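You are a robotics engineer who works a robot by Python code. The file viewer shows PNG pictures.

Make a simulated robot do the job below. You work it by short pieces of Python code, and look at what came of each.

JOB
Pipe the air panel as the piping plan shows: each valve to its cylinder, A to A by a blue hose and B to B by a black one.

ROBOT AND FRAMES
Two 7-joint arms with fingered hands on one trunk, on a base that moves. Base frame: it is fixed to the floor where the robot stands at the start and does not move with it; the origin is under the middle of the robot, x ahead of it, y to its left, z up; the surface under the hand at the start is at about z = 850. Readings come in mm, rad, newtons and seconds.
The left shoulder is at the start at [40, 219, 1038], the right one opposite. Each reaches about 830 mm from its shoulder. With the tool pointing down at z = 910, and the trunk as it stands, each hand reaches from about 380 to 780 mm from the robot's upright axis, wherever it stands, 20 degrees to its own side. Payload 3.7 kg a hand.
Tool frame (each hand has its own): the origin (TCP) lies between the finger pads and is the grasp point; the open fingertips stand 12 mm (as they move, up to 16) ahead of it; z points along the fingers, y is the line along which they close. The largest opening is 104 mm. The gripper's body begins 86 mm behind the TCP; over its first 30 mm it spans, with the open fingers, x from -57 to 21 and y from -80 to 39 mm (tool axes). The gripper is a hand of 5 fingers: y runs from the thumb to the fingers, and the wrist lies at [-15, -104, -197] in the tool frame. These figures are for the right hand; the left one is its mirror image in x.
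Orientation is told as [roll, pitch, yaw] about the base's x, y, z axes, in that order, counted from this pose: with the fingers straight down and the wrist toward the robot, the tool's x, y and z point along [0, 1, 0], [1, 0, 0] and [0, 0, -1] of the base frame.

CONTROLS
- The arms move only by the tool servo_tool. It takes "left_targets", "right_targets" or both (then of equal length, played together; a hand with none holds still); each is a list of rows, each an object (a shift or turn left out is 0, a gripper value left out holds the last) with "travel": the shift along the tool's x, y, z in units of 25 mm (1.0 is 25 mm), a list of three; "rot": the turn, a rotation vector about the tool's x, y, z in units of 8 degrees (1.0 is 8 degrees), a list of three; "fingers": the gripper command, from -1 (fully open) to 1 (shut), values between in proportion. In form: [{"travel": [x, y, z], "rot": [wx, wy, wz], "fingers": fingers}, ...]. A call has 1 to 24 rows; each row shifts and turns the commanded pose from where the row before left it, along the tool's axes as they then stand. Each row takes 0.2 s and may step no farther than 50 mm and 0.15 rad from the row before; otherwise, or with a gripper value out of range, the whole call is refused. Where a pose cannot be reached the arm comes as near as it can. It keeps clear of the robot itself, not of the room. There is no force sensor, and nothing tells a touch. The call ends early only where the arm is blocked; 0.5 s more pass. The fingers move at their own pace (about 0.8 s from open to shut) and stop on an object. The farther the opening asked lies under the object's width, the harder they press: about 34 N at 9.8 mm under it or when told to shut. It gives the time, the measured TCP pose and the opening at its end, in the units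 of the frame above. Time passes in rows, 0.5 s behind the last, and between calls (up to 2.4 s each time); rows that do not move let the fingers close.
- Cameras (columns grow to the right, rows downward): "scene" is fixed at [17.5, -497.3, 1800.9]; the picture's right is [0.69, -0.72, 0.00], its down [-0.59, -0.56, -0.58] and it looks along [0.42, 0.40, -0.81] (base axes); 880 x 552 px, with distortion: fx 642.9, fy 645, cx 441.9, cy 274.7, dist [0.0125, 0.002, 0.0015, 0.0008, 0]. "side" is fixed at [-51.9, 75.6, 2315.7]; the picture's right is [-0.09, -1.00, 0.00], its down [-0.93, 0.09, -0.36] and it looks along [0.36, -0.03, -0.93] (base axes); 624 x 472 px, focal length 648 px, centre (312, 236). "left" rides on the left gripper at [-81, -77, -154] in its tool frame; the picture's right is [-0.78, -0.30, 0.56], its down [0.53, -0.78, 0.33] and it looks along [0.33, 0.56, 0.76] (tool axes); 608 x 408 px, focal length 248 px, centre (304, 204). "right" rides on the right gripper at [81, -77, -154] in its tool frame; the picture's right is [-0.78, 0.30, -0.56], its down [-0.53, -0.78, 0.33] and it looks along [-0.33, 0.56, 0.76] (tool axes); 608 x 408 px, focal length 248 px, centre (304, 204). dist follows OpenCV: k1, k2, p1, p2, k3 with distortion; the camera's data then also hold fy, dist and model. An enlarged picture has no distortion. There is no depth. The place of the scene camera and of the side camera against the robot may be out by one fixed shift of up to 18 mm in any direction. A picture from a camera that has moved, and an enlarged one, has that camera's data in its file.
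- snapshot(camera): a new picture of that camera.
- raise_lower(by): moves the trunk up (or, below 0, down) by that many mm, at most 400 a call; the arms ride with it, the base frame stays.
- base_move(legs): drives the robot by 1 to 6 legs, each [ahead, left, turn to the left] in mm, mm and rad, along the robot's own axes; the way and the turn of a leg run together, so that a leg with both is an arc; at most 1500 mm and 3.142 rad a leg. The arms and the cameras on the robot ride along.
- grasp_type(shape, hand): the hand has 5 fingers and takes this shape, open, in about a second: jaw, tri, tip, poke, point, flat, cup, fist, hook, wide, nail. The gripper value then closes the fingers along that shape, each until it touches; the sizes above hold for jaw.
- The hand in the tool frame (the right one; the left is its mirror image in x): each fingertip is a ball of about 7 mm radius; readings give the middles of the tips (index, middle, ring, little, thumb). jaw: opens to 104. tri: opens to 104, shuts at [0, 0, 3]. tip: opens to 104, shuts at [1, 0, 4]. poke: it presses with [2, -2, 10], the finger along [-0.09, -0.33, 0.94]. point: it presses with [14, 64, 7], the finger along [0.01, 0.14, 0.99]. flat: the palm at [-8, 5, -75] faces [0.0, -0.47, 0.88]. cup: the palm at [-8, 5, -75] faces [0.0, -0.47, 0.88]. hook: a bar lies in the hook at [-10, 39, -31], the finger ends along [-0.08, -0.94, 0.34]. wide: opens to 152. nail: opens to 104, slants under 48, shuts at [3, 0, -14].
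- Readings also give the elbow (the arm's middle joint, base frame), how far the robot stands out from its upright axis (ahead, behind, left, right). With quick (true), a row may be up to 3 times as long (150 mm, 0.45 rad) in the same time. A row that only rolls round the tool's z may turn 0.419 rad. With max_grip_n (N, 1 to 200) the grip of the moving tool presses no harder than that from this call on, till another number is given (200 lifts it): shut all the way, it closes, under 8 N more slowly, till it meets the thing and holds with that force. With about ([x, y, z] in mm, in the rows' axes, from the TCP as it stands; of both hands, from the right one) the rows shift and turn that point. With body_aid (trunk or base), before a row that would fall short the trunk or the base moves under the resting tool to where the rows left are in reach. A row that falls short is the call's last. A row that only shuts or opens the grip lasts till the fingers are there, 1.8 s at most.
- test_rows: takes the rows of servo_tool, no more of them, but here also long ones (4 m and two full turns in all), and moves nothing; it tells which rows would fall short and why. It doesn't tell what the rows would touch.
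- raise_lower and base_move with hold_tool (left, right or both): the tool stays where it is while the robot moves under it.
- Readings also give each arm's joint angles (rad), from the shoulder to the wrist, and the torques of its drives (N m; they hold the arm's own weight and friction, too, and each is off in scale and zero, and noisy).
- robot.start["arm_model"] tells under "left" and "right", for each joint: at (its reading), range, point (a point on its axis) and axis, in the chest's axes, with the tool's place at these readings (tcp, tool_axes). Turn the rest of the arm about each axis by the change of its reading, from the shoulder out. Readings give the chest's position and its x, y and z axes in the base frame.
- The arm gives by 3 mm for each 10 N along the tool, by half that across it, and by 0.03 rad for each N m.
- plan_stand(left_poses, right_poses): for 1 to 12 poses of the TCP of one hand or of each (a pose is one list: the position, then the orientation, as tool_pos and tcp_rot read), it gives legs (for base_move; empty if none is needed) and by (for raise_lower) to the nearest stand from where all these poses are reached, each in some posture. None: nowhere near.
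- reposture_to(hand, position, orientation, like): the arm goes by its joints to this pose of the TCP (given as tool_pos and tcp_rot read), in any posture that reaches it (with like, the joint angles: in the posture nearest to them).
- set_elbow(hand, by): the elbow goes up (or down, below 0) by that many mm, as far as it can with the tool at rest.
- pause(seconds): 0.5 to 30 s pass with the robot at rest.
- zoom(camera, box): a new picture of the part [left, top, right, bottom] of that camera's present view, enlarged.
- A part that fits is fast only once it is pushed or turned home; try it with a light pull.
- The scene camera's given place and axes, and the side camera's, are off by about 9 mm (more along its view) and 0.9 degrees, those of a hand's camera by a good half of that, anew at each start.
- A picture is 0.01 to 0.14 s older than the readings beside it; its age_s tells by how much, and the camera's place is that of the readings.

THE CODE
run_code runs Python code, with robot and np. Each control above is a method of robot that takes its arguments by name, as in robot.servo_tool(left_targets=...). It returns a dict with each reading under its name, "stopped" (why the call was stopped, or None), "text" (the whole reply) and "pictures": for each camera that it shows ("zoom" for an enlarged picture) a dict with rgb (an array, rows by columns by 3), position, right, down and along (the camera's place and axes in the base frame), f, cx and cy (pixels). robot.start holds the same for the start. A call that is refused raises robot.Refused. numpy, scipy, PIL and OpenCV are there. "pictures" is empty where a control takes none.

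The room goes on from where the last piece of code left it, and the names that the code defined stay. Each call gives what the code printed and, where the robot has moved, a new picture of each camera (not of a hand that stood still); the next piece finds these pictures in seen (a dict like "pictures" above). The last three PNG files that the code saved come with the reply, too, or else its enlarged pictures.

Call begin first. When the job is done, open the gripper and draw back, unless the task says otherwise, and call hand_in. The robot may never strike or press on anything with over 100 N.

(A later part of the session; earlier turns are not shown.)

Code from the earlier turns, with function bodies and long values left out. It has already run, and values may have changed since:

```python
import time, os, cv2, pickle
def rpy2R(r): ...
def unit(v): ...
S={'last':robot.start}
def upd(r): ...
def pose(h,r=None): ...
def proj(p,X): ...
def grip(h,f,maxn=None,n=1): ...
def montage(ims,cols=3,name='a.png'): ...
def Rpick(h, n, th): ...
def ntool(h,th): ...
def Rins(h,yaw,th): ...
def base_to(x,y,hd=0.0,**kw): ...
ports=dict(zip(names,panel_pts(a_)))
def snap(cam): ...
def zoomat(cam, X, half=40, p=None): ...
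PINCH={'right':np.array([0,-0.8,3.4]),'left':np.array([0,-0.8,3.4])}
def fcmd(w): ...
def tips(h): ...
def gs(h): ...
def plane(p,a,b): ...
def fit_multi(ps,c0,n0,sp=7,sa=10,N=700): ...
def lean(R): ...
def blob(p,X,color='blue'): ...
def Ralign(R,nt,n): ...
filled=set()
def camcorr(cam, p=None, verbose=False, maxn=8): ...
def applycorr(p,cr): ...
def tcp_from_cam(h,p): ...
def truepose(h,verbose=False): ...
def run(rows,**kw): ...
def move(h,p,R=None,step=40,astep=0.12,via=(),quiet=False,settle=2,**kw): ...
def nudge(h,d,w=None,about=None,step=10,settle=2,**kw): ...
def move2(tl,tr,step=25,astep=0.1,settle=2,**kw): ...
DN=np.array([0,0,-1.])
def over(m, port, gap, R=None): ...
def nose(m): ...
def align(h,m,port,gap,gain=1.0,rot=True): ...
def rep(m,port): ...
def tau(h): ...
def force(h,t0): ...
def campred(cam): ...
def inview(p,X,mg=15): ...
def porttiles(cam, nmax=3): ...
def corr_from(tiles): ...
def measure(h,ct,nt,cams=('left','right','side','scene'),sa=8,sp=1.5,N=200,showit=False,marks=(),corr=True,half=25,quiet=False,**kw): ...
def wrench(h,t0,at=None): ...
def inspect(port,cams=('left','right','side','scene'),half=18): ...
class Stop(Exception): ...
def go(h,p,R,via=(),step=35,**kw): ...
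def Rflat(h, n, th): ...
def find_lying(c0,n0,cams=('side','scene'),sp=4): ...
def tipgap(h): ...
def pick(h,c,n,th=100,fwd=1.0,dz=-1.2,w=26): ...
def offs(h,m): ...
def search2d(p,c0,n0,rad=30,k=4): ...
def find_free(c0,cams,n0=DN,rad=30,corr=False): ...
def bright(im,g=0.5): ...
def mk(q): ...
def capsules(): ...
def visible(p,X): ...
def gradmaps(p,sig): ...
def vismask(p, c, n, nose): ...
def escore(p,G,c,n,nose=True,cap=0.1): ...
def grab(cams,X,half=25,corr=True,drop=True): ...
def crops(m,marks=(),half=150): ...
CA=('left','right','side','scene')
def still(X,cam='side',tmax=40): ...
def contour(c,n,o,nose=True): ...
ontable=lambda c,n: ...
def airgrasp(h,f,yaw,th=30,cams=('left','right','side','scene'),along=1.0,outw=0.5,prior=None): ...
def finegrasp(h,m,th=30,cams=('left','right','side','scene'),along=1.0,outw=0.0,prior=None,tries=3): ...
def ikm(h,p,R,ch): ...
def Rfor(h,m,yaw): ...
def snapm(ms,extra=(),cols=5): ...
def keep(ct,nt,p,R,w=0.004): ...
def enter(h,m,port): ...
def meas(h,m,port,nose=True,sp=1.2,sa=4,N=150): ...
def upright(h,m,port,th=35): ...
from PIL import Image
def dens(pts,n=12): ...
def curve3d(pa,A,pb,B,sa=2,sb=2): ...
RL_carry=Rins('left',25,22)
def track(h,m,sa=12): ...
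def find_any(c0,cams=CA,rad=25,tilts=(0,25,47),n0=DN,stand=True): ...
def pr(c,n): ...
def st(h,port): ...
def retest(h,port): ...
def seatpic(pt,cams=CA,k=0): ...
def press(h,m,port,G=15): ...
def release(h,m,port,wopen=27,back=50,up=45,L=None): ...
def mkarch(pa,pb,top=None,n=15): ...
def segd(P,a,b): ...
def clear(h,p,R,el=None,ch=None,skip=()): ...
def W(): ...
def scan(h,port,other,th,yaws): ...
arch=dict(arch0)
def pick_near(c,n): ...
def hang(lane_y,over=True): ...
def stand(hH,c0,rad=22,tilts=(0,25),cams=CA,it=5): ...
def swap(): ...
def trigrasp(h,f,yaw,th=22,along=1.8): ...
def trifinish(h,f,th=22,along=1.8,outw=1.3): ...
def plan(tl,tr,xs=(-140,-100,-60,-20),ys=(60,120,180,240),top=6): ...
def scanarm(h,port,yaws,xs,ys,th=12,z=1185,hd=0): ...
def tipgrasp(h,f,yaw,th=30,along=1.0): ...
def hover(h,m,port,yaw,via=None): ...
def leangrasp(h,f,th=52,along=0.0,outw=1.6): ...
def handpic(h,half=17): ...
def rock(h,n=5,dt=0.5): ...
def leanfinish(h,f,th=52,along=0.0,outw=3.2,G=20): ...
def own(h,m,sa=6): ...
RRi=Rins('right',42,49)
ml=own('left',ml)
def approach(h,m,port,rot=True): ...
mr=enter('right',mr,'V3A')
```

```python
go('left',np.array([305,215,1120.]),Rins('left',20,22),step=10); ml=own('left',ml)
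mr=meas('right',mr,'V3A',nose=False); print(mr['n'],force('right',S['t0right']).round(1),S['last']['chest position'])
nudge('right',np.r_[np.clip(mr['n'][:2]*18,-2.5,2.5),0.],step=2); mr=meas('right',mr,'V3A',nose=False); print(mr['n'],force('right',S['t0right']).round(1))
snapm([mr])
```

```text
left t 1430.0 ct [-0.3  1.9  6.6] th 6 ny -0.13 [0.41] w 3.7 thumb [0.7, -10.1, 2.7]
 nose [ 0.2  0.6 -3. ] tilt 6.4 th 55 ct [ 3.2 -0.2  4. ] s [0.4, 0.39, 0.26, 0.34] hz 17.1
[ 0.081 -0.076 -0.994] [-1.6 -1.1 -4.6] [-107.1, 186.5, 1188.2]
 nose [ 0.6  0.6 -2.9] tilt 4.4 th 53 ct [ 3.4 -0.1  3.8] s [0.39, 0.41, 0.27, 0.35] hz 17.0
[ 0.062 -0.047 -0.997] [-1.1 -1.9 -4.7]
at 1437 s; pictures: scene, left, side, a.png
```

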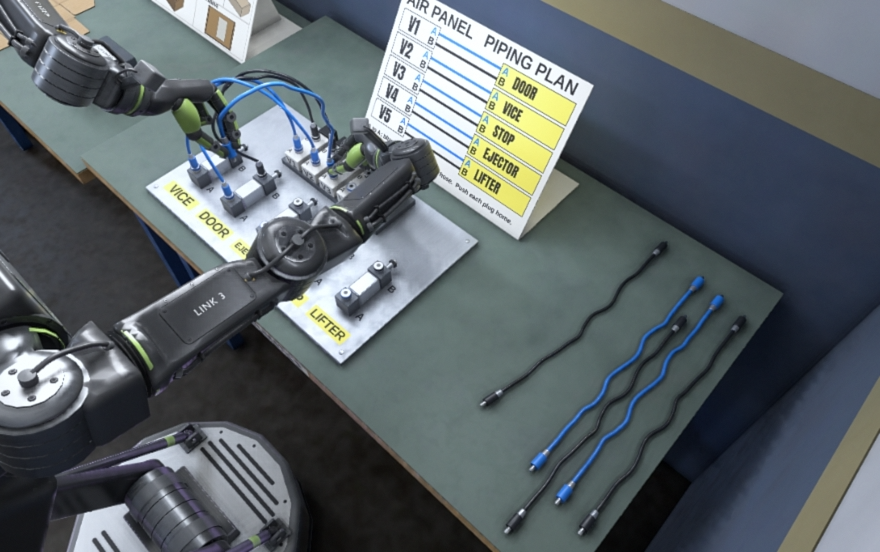

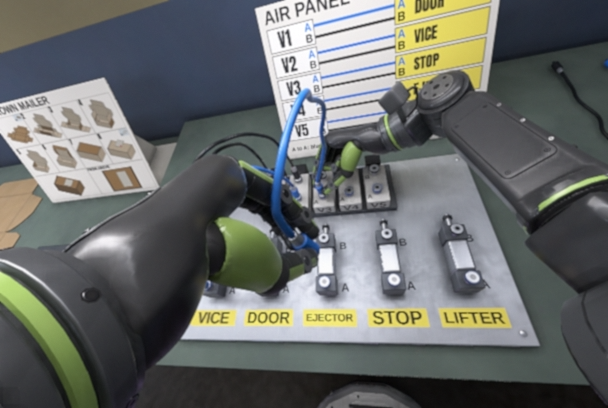

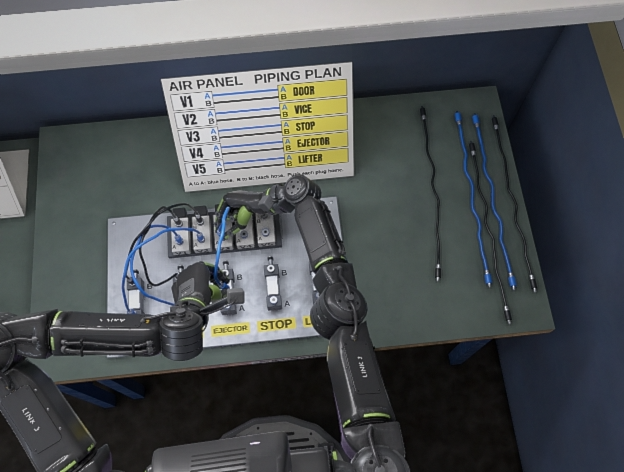

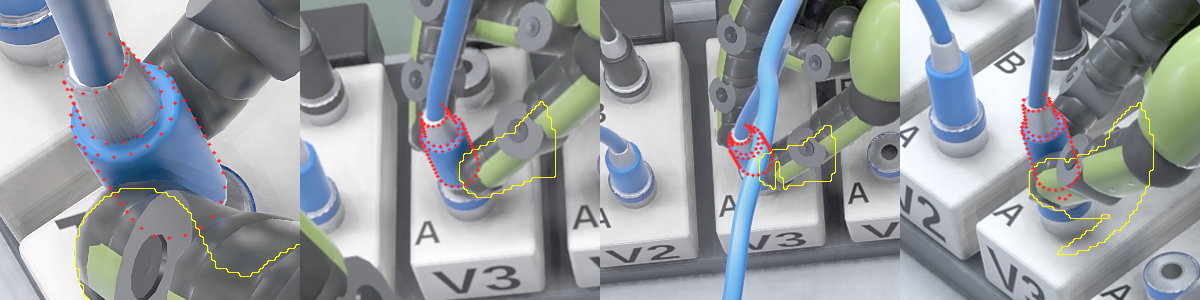

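```python
def upright(h,m,port,th=38,G=7):
    roll=np.degrees(np.arccos(np.clip(-pose(h)[1][2,2],-1,1)))
    if roll<=th+3: return m
    grip(h,1,maxn=G); n=int(np.ceil((roll-th)/4)); a=np.radians(roll-th)/n*(-1 if h=='right' else 1); lat=np.clip(m['n'][:2]*18,-2,2)/n
    for k in range(n):
        p,R=pose(h); nudge(h,np.array([lat[0],lat[1],-0.3]),R[:,1]*a,about=p+R@m['ct'],settle=4)
    m=dict(m); m['nt']=pose(h)[1].T@DN; m=meas(h,m,port,nose=False,sa=7); print(m['n'],S['last'][h+'_grip_width'])
    nudge(h,np.r_[np.clip(m['n'][:2]*15,-2,2),2.0]); S['t0'+h]=tau(h); return m
print(S['last']['right_elbow'])
mr=upright('right',mr,'V3A'); mr=meas('right',mr,'V3A',nose=False)
if mr['e'][2]<-1.5 and mr['tilt']<9: mr=press('right',mr,'V3A',G=20)
snapm([mr]); gs('right'); print(S['last']['right_elbow'])
```

```text
[238.0, -2.5, 1111.0]
 nose [ 0.7  0.5 -3.8] tilt 4.9 th 43 ct [ 3.7 -0.5  3.9] s [0.35, 0.4, 0.26, 0.32] hz 16.9
[ 0.059 -0.062 -0.996] 7.2
 nose [ 0.2  0.5 -3.3] tilt 1.2 th 37 ct [ 4.3 -0.5  2.6] s [0.42, 0.39, 0.26, 0.36] hz 16.1
 nose [ 0.4  0.1 -3.9] tilt 3.5 th 35 ct [ 4.8 -0.4  1.2] s [0.43, 0.4, 0.29, 0.36] hz 14.0
  F [-0.6  2.4 -8.3] w 7.1
 nose [ 0.2  0.6 -4.3] tilt 3.7 th 35 ct [ 5.  -0.9  1.4] s [0.33, 0.38, 0.27, 0.33] hz 13.7
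  F [ -0.1   2.6 -12.2] w 7.4
 nose [ 0.2  0.3 -8.8] tilt 1.3 th 37 ct [ 4.8 -0.2  2.7] s [0.4, 0.39, 0.24, 0.33] hz 10.4
  F [  0.7   3.4 -13.4] w 7.4
 nose [-0.5 -0.4 -9.3] tilt 3.1 th 37 ct [ 5.5 -0.5  3.3] s [0.35, 0.38, 0.23, 0.3] hz 9.8
  F [  0.9   4.  -16.4] w 7.4
w 7.4 tips [1.2, 8.7, 4.0] [1.6, -11.7, 3.1] pos [496.1, 231.5, 922.6]
[237.9, -43.2, 1105.1]
at 1451 s; pictures: scene, right, side, a.png
```

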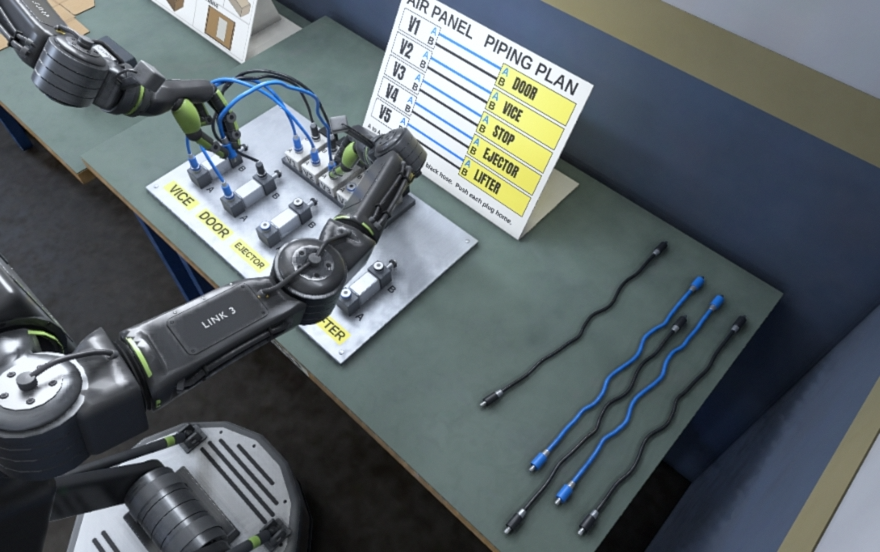

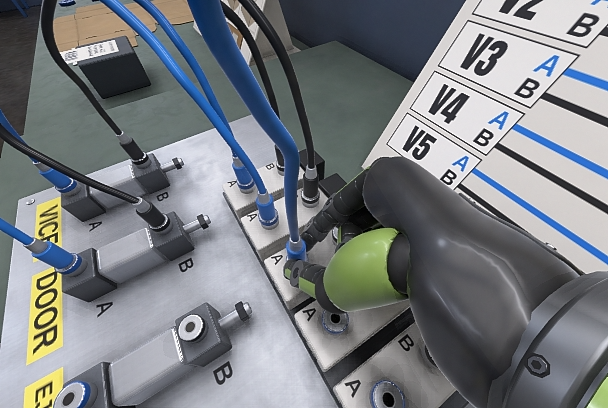

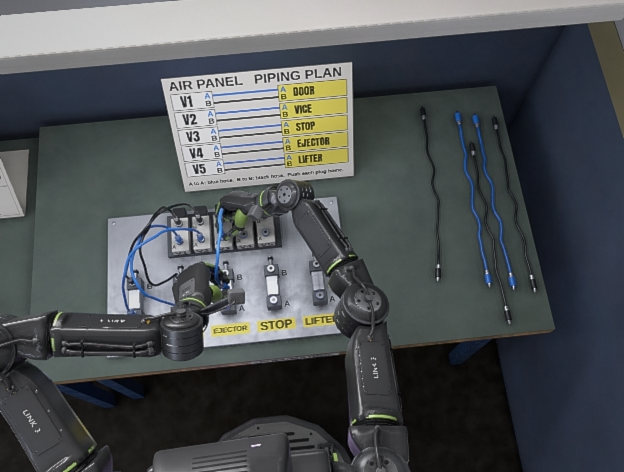

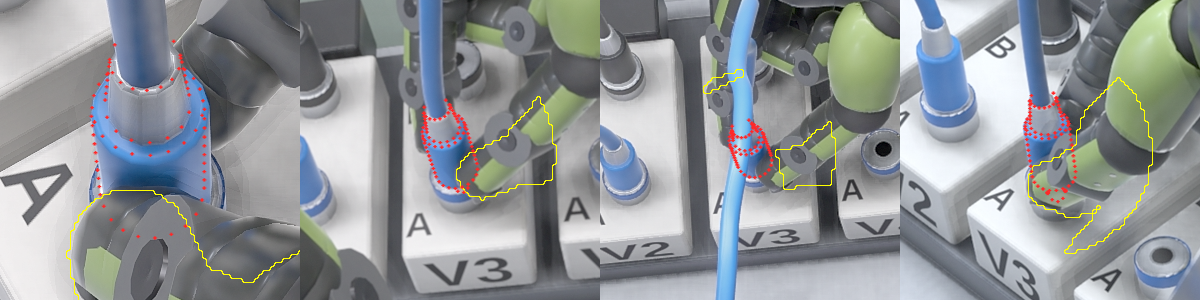

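```python
def letgo(h,port,wopen=25,back=50,up=45,L=None):
    t0=S['t0'+h]; F=force(h,t0)
    nudge(h,np.array([-0.25*F[0],-0.25*F[1],max(0,-F[2]*0.62-1)]),step=5,settle=1); print('rest',force(h,t0).round(1))
    grip(h,fcmd(wopen)); filled.add(port)
    p,R=pose(h); L=lean(R) if L is None else unit(np.array(L,float))
    move(h,p+L*back+[0,0,up],R,step=15,via=[(p+L*18+[0,0,8],R)],quiet=True)
letgo('right','V3A',back=60,up=55)
ims=seatpic('V3A')
go('right',np.array([470,-20,1000.]),Rins('right',55,35),step=20); print(S['last']['right_elbow'])
go('left',np.array([325,140,1020.]),Rfor('left',ml,20),step=10); ml=own('left',ml)
montage(ims,4)
```

```text
rest [-1.4  0.9 -4.3]
V3A seat [ 0.2 -0.  -0.5] [-0.004 -0.002 -1.   ] 0.4 [('left', 9), ('right', 2), ('side', None)]
[212.9, -175.9, 1147.9]
left t 1461.7 ct [-0.2  1.7  6.4] th 6 ny -0.13 [0.4] w 3.7 thumb [0.7, -10.1, 2.7]
at 1462 s; pictures: scene, right, left, side, a.png
```

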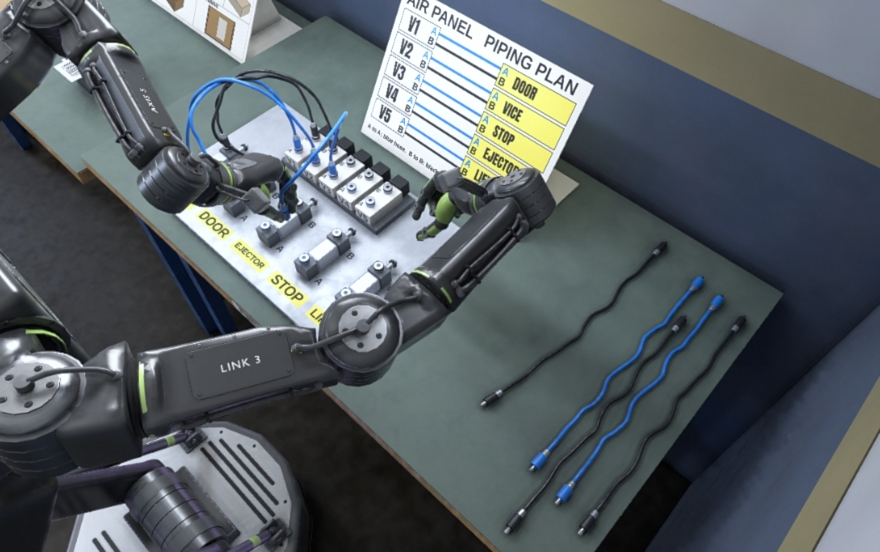

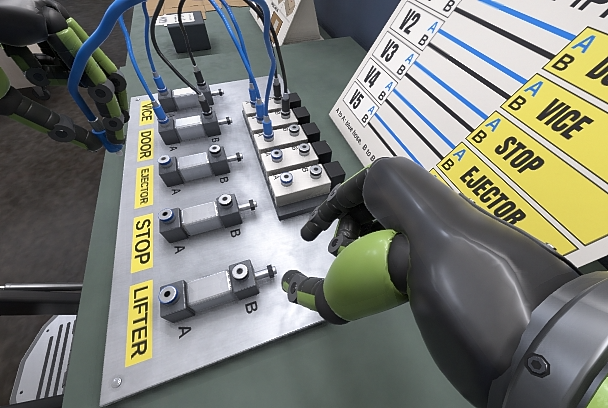

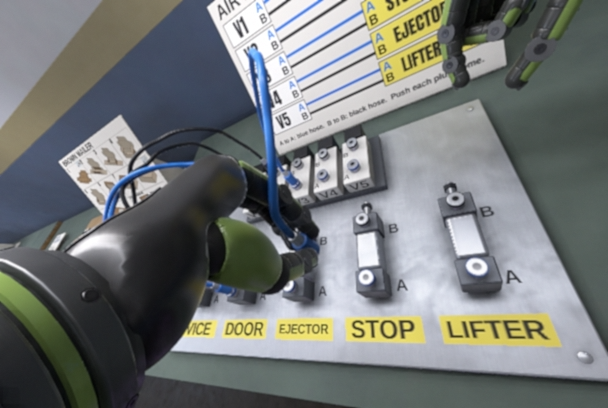

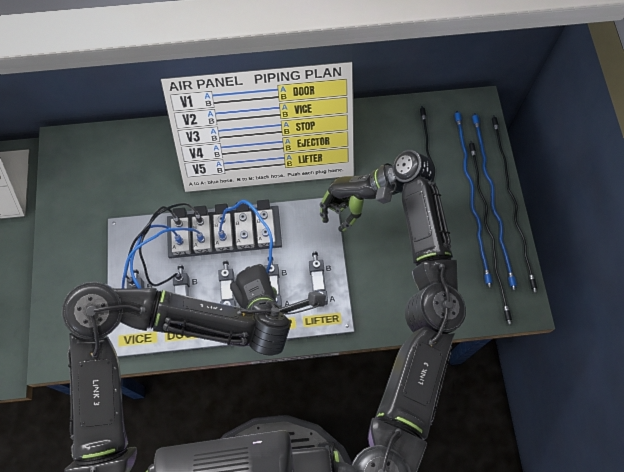

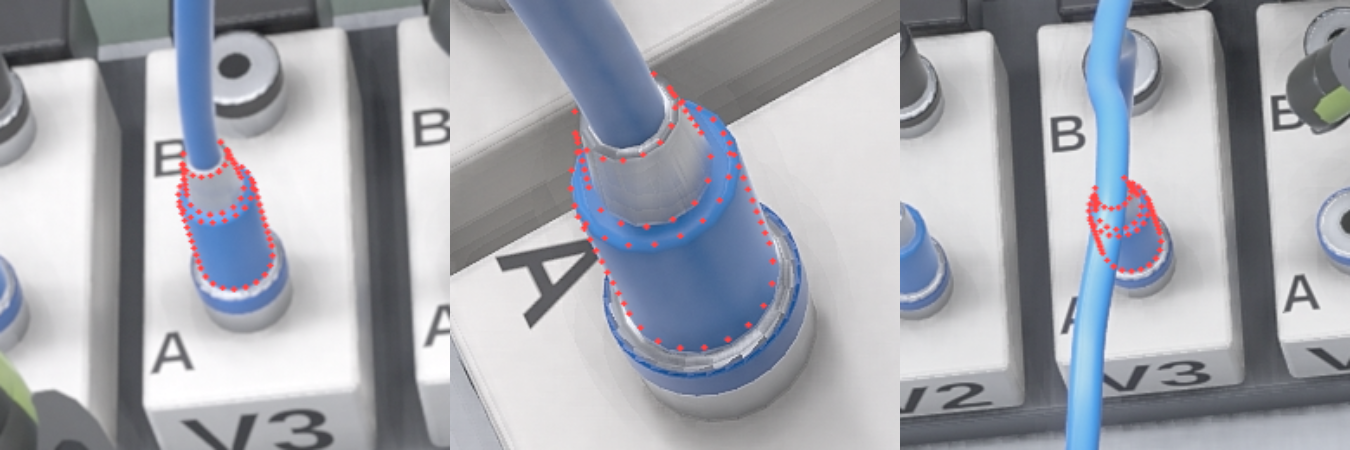

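```python
ml=hover('left',ml,'STOPA',20)
ml=approach('left',ml,'STOPA'); ml=enter('left',ml,'STOPA'); ml=press('left',ml,'STOPA'); snapm([ml]); print(S['last']['left_joint angles'])
```

```text
t 1461.7 c [ 328.6  140.  1014.4] n [ 0.019 -0.013 -1.   ] s [0.4, 0.35, 0.34] np [9, 8] ct [-0.3  2.3  7. ] th 5.2 ny -0.12
clear [(92, 'fore', 'V1A'), (111, 'fore', 'V2A'), (130, 'fore', 'V1B'), (136, 'knuck', 'V1B')]
t 1464.0 c [334.2 128.5 947. ] n [ 0.016 -0.01  -1.   ] s [0.39, 0.36] np [7, 7] ct [-0.5  2.1  7. ] th 4.3 ny -0.11
w 3.7 26.3
 nose [-0.3 -1.1  6.6] tilt 0.4 th 4 ct [-0.5  2.1  6.8] s [0.4, 0.36] hz 33.1
 nose [-0.7 -0.7  2.9] tilt 0.8 th 4 ct [-0.4  2.1  6.9] s [0.39, 0.36] hz 29.5
 nose [-0.2  0.5  2.5] tilt 0.8 th 4 ct [-0.4  2.2  7.2] s [0.39, 0.38] hz 29.3
 nose [-0.   0.5 -2.3] tilt 2.0 th 3 ct [-0.3  2.1  6.9] s [0.38, 0.34] hz 24.3
  F [ 0.3  1.2 -2.4]
 nose [-0.1  0.4 -4.7] tilt 2.7 th 2 ct [-0.5  2.3  6.5] s [0.36, 0.36] hz 21.4
  F [-0.7  1.  -5.1] w 2.8
 nose [ 0.4  0.2 -8.8] tilt 2.1 th 3 ct [-0.6  2.4  6.1] s [0.36, 0.35] hz 17.0
  F [ 1.5  0.8 -7.9] w 2.8
 nose [ 0.2 -0.3 -9.7] tilt 1.2 th 4 ct [-0.7  2.   5.6] s [0.38, 0.34] hz 15.6
  F [ 1.5 -0.1 -9.3] w 2.8
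 nose [ 0.2 -0.2 -9.6] tilt 0.8 th 4 ct [-0.7  2.2  4.9] s [0.38, 0.36] hz 14.9
  F [  1.3  -1.9 -14.2] w 2.6
 nose [-0.  -0.1 -9.7] tilt 0.4 th 4 ct [-0.7  2.4  4. ] s [0.38, 0.38] hz 13.9
  F [  1.4  -1.9 -16.4] w 3.2
[1.689, -0.026, -1.957, 1.82, 0.934, -1.592, 2.318]
at 1482 s; pictures: scene, left, side, a.png
```

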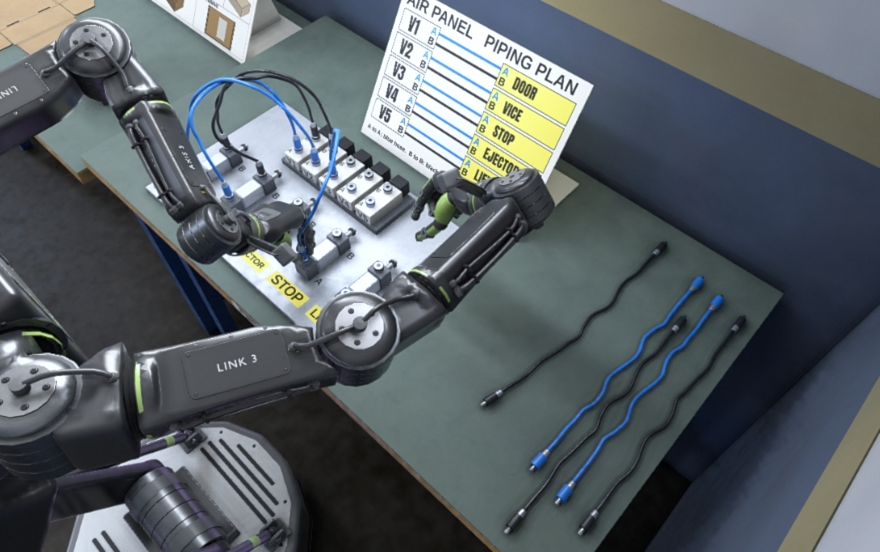

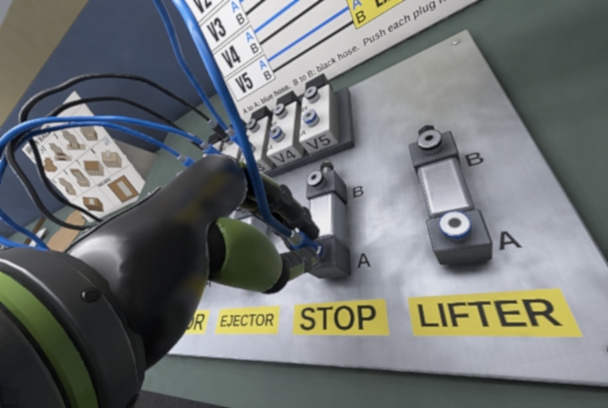

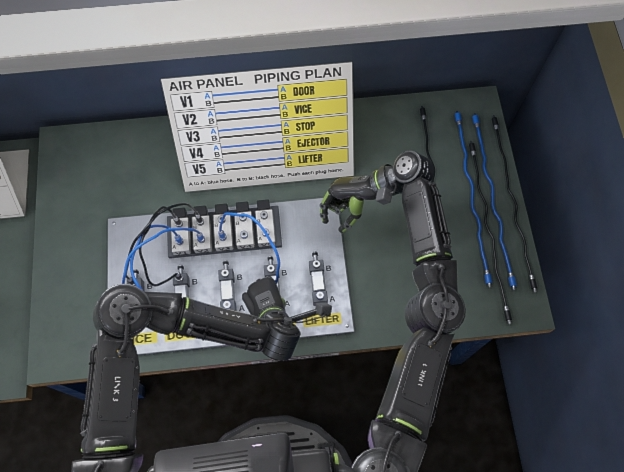

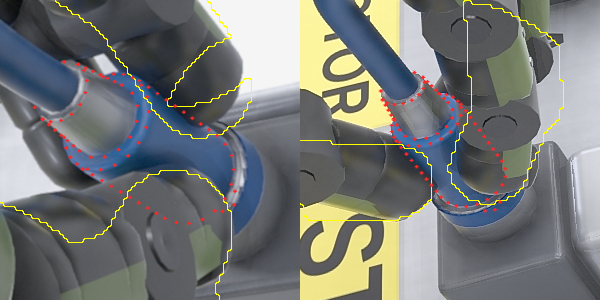

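```python
release('left',ml,'STOPA',back=50,up=50)
ims=seatpic('STOPA'); upd(robot.pause(seconds=3))
montage(ims,4)
```

```text
light pull [ 1.2 -0.3  1.3]
push [ 0.9 -0.2 -8.1]
STOPA seat [-1.2 -0.6 -0.1] [ 0.072  0.036 -0.997] 0.43 [('left', 8), ('right', 8), ('side', None), ('scene', None)]
at 1491 s; pictures: scene, left, side, a.png
```

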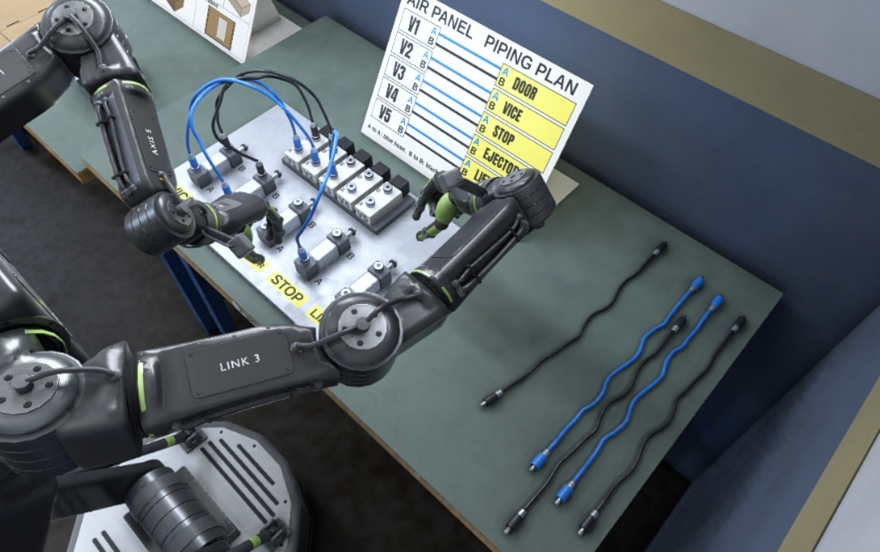

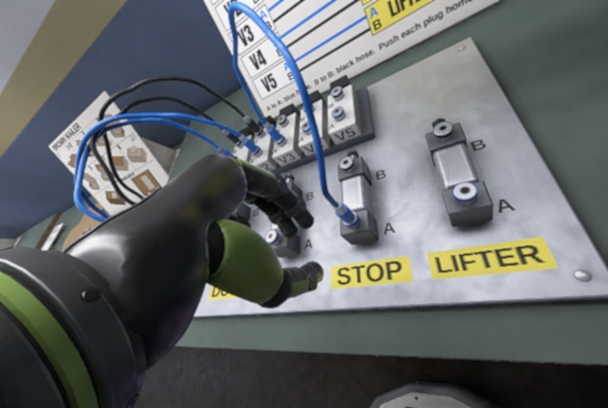

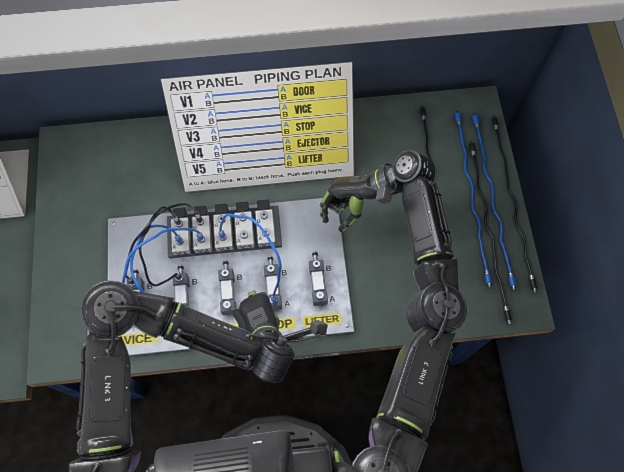

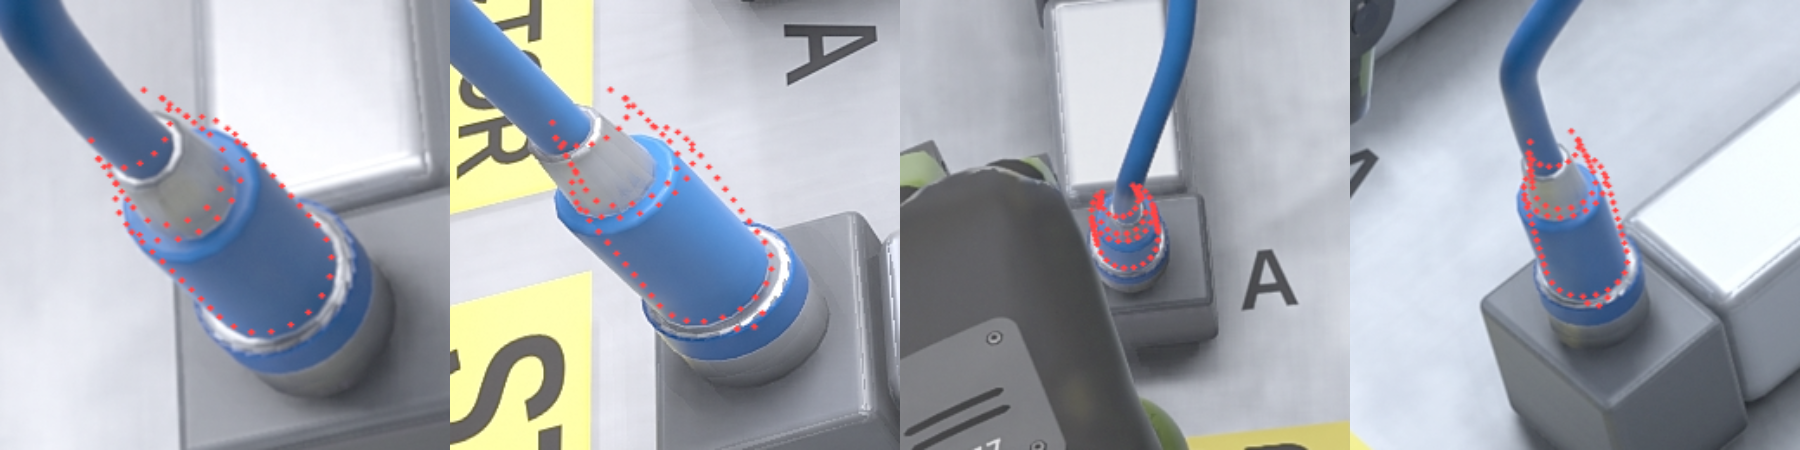

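```python
l=snap('left'); a=snap('scene'); b=snap('side')
A=curve3d(l,[(345,212),(327,195),(320,160),(308,115),(290,70),(262,25),(238,5),(232,15),(234,50),(245,90),(262,118),(274,135)],b,[(275,300),(279,275),(273,250),(263,230),(248,216),(232,214),(223,222),(222,236)],1,1)
print(A.round().tolist())
im=a['rgb'].copy()
for u in proj(a,A): cv2.circle(im,(int(u[0]),int(u[1])),2,(255,0,0),-1)
Image.fromarray(im[50:330,150:500]).resize((1050,840)).save('a.png')
```

```text
[[326.0, 124.0, 929.0], [322.0, 121.0, 969.0], [338.0, 115.0, 993.0], [357.0, 110.0, 1021.0], [387.0, 115.0, 1041.0], [432.0, 131.0, 1063.0], [443.0, 143.0, 1080.0], [470.0, 165.0, 1073.0], [488.0, 196.0, 1045.0], [491.0, 223.0, 1002.0], [486.0, 230.0, 960.0], [488.0, 235.0, 925.0]]
at 1491 s; pictures: a.png
```

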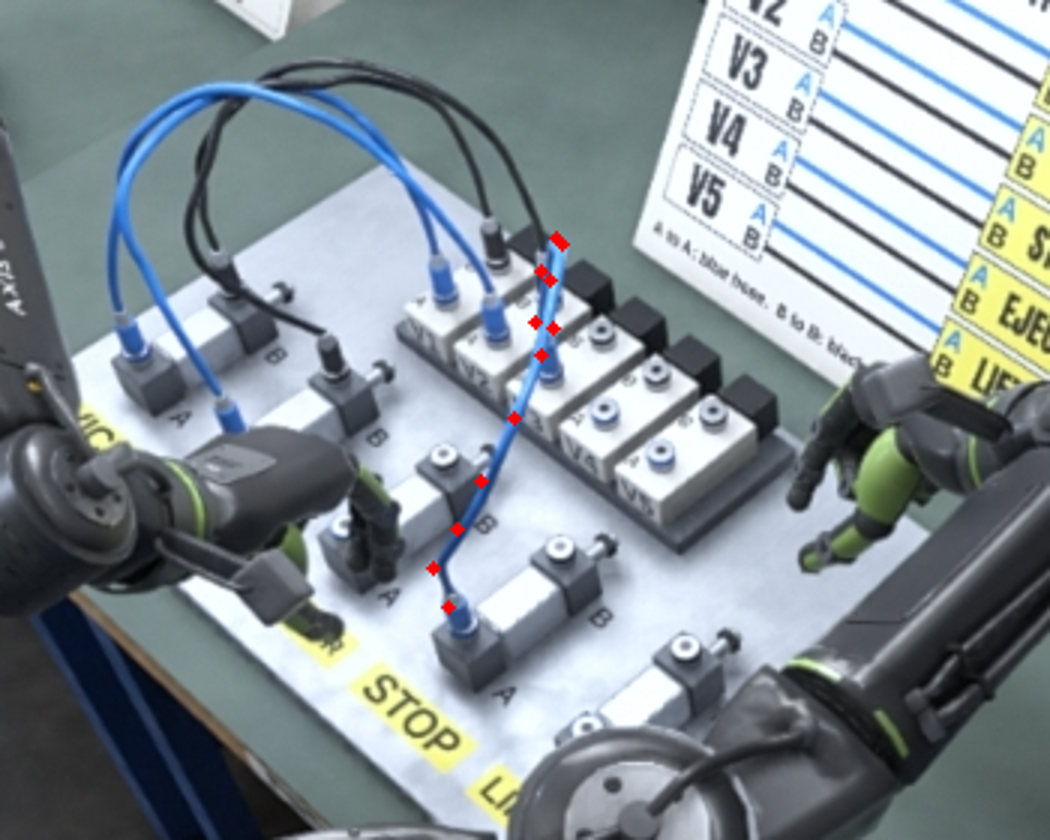

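```python
arch['V3A']=A
p,R=pose('left'); go('left',np.array([340,420,1210.]),RL_carry,via=[(p+[0,20,220],R)],step=30)
grip('right',0.9,maxn=10)
Rq=Rins('right',34,10)
go('right',np.array([475,95,1042.]),Rq,step=20)
go('right',np.array([388,228,1035.]),Rq,step=8); upd(robot.pause(seconds=2))
ims=[zoomat('side',[420,190,1000.],170)['rgb']]
go('right',np.array([475,95,1042.]),Rq,step=8)
go('right',np.array([470,-30,1050.]),Rins('right',45,30),step=20); upd(robot.pause(seconds=3))
ims+=[zoomat('side',[420,190,1000.],170)['rgb']]
montage(ims,2)
```

```text
at 1518 s; pictures: scene, right, left, side, a.png
```

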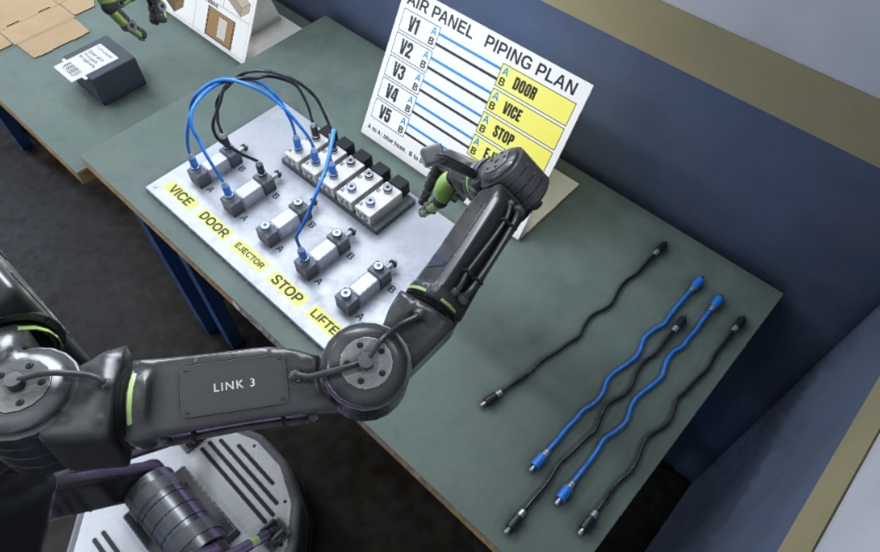

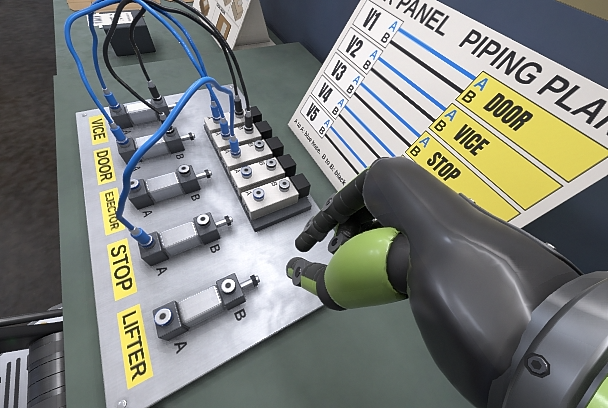

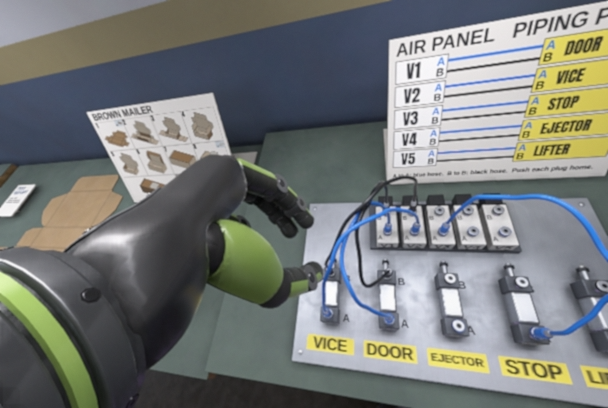

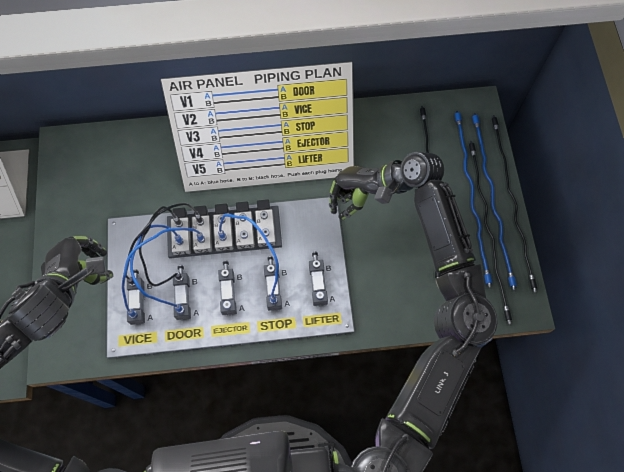

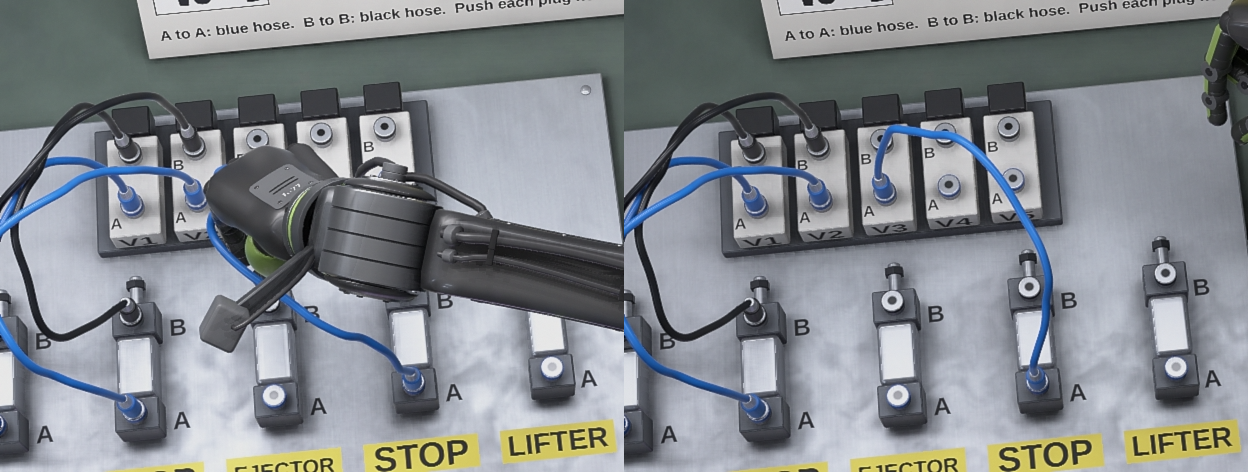

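```python
def pick_near(c,n,dz=-0.4):
    R=Rpick('right',n,100)
    go('right',c+[0,0,80],R,via=[(c+[10,40,170],R)]); print('elbow',S['last']['right_elbow'])
    pick('right',c,n,100,dz=dz)
    m=measure('right',PINCH['right']+[0,0,1.5],ntool('right',103),cams=('right',),corr=False,sp=2,sa=8,N=400); al,ou=offs('right',m)
    if S['last']['right_grip_width']>11 or m['each'][0]<0.22: snapm([m]); raise Stop('weak pick')
    return m
grip('right',fcmd(26),maxn=25)
go('right',np.array([400,-120,1060.]),Rins('right',-20,15),step=30)
base_to(-110,150)
c,n,ps=find_lying(np.array([374,-262,857.]),unit(np.array([-1.,0.12,0]))); print(c,n)
mr=pick_near(c,n); snapm([mr])
```

```text
base [-110.4, 150.0, 0.002]
[([374.0, -262.0], 0.2), ([375.6, -260.2], 0.41)]
[ 375.613 -260.232  857.   ] [-0.982  0.187  0.   ]
elbow [123.4, -321.7, 1198.6]
[([374.6, -260.3], 0.4)]
goto right err [ 0.171 -0.451 -2.752] [-0.118 -0.008  0.206]
w 24.1 tips [-0.4, 19.6, 4.0] [-0.1, -20.7, 2.8] pos [371.5, -261.6, 861.9]
w 4.9 tips [-0.2, 15.1, 5.7] [0.1, -11.3, 3.2] pos [371.4, -262.6, 862.9]
w 3.0 tips [1.2, 12.0, 5.2] [0.1, -7.9, 1.5] pos [372.2, -260.3, 861.8]
w 3.1 tips [5.5, 11.6, 4.4] [-0.9, -10.5, 3.3] pos [371.5, -260.9, 884.3]
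t 1534.4 c [ 375.  -262.4  875.9] n [-0.997 -0.059  0.057] s [0.28] np [0] ct [3.  0.1 7.6] th 103.1 ny 0.25
   plug vs pinch: along -1.6 outward 3.5 gap 23.0 w 3.1
at 1535 s; pictures: scene, right, left, side, a.png
```

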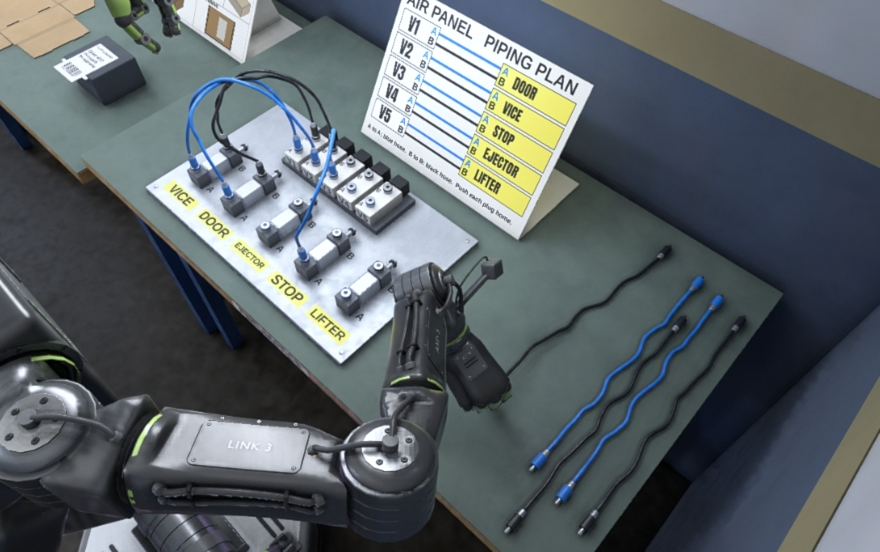

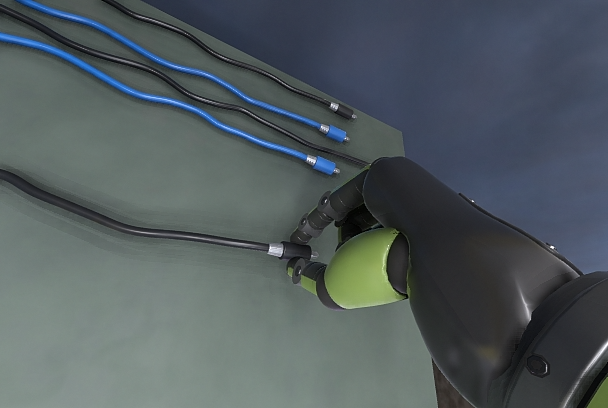

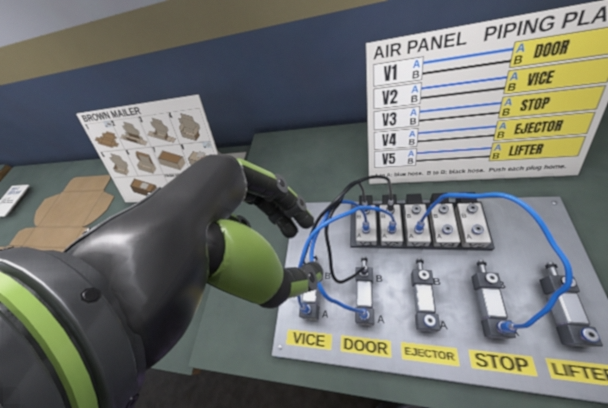

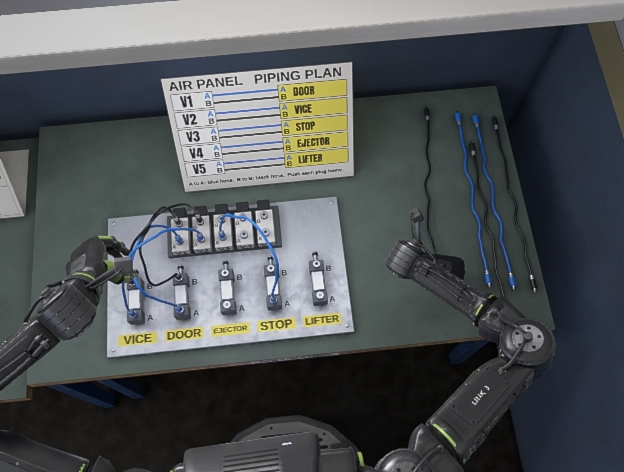

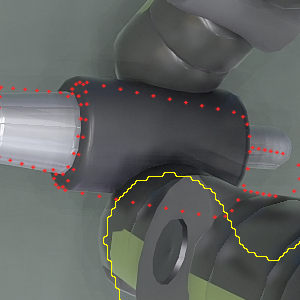

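```python
grip('right',1,maxn=16)
montage(rock('right',10,0.8),5); gs('right')
```

```text
diff [14.2, 1.0, 4.3, 5.9, 2.9, 1.7, 12.3, 2.3, 3.1] thumb x [np.float64(3.4), np.float64(0.1), np.float64(0.1), np.float64(0.1), np.float64(1.2), np.float64(1.2), np.float64(1.2), np.float64(1.2), np.float64(1.2), np.float64(1.2)] w [np.float64(3.1), np.float64(3.8), np.float64(3.8), np.float64(3.8), np.float64(2.6), np.float64(2.6), np.float64(2.6), np.float64(2.6), np.float64(2.6), np.float64(2.6)]
w 2.6 tips [0.0, 11.9, 4.5] [1.2, -11.0, 3.2] pos [371.5, -260.9, 884.2]
at 1548 s; pictures: scene, side, a.png
```

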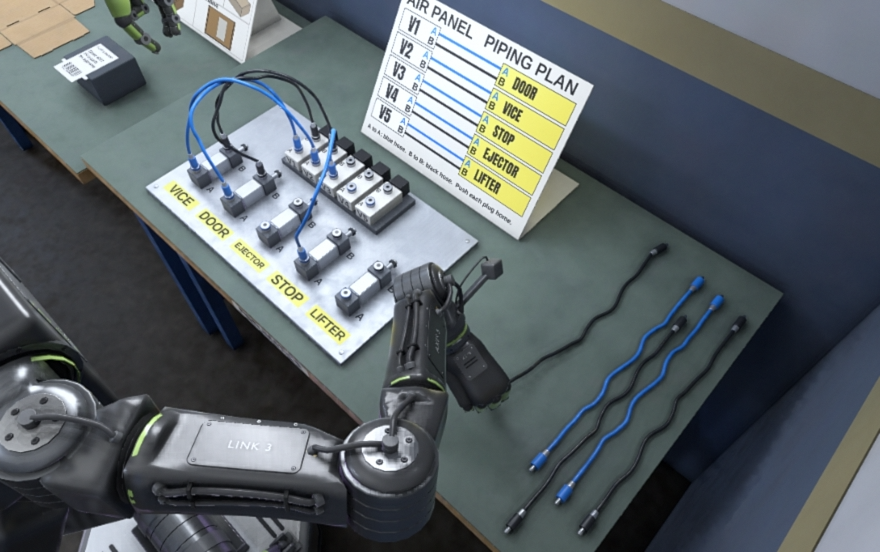

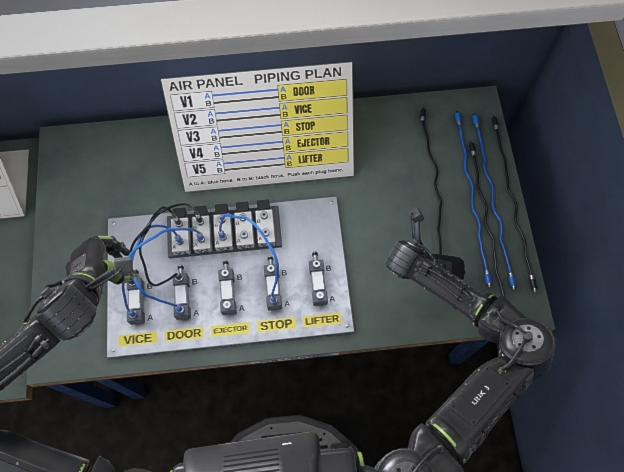

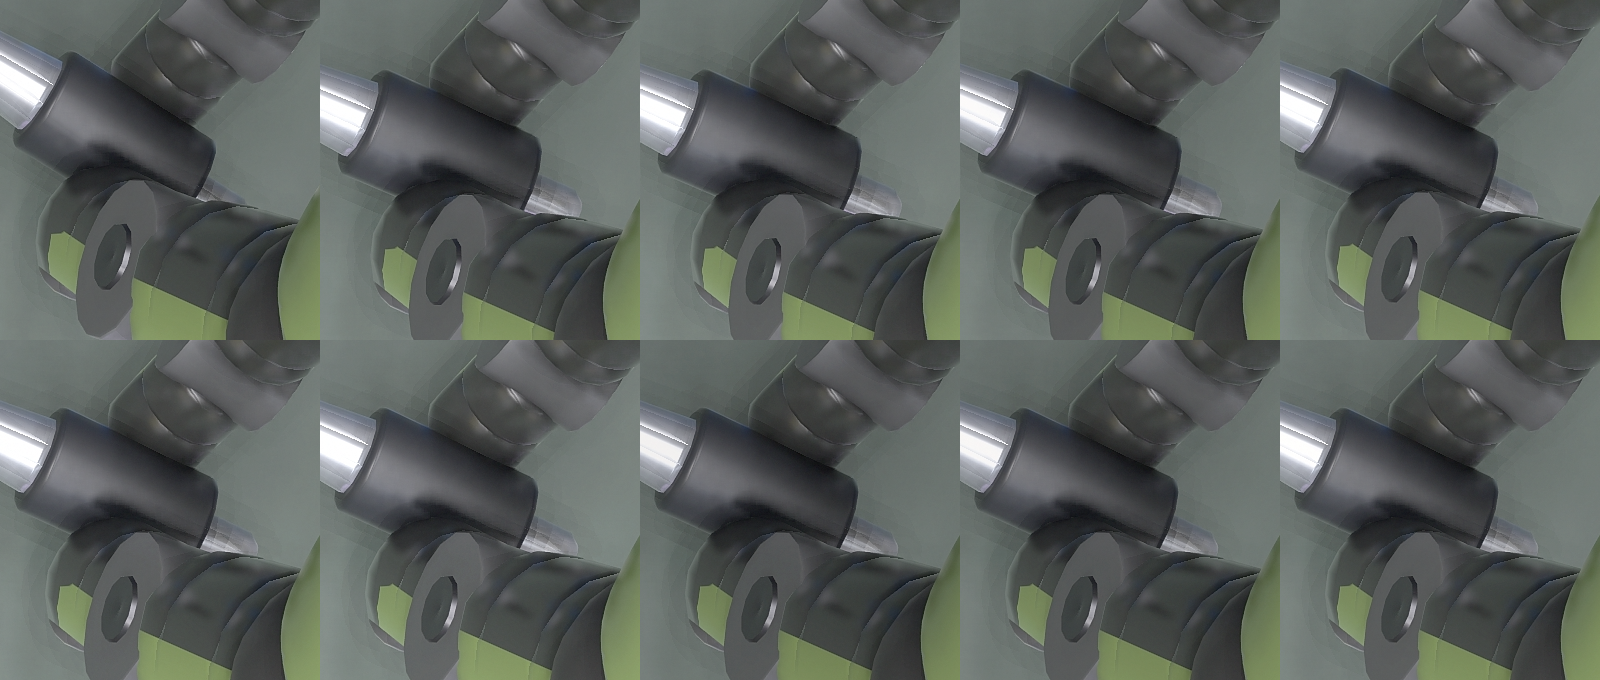

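```python
base_to(-110,125,hold_tool='right')
def hang(lane_y):
    go('right',np.array([385,lane_y,1050.]),Rins('right',-85,-5),step=25); W()
    go('right',np.array([400,lane_y,1260.]),Rins('right',-80,-8),step=22)
    go('right',np.array([400,lane_y,1325.]),Rins('right',-75,-8),step=6); W(); print('elbow',S['last']['right_elbow'])
    go('right',np.array([430,-205,1325.]),rpy2R([-0.05,0,0]),step=6,astep=0.05); W(); print('elbow',S['last']['right_elbow'])
    go('right',np.array([430,-205,1305.]),rpy2R([-0.05,0,0]),step=4)
    go('left',np.array([385,-30,985.]),RL_carry,via=[(np.array([360,-10,1190.]),RL_carry)])
def look(X0,half=70,cams=('left','side','right')):
    ims=[zoomat(cn,X0,half)['rgb'] for cn in cams]; montage(ims,3)
hang(-275); look(np.array([425,-120,880.])); gs('right')
```

```text
base [-112.9, 125.3, -0.001]
w 27.3 2.3
w 27.3 0.8
elbow [123.3, -231.1, 1394.3]
w 27.3 3.3
elbow [94.1, -304.8, 1362.4]
w 3.0 tips [0.4, 11.1, 5.4] [0.9, -11.4, 2.5] pos [428.1, -207.1, 1305.0]
at 1574 s; pictures: scene, right, left, side, a.png
```

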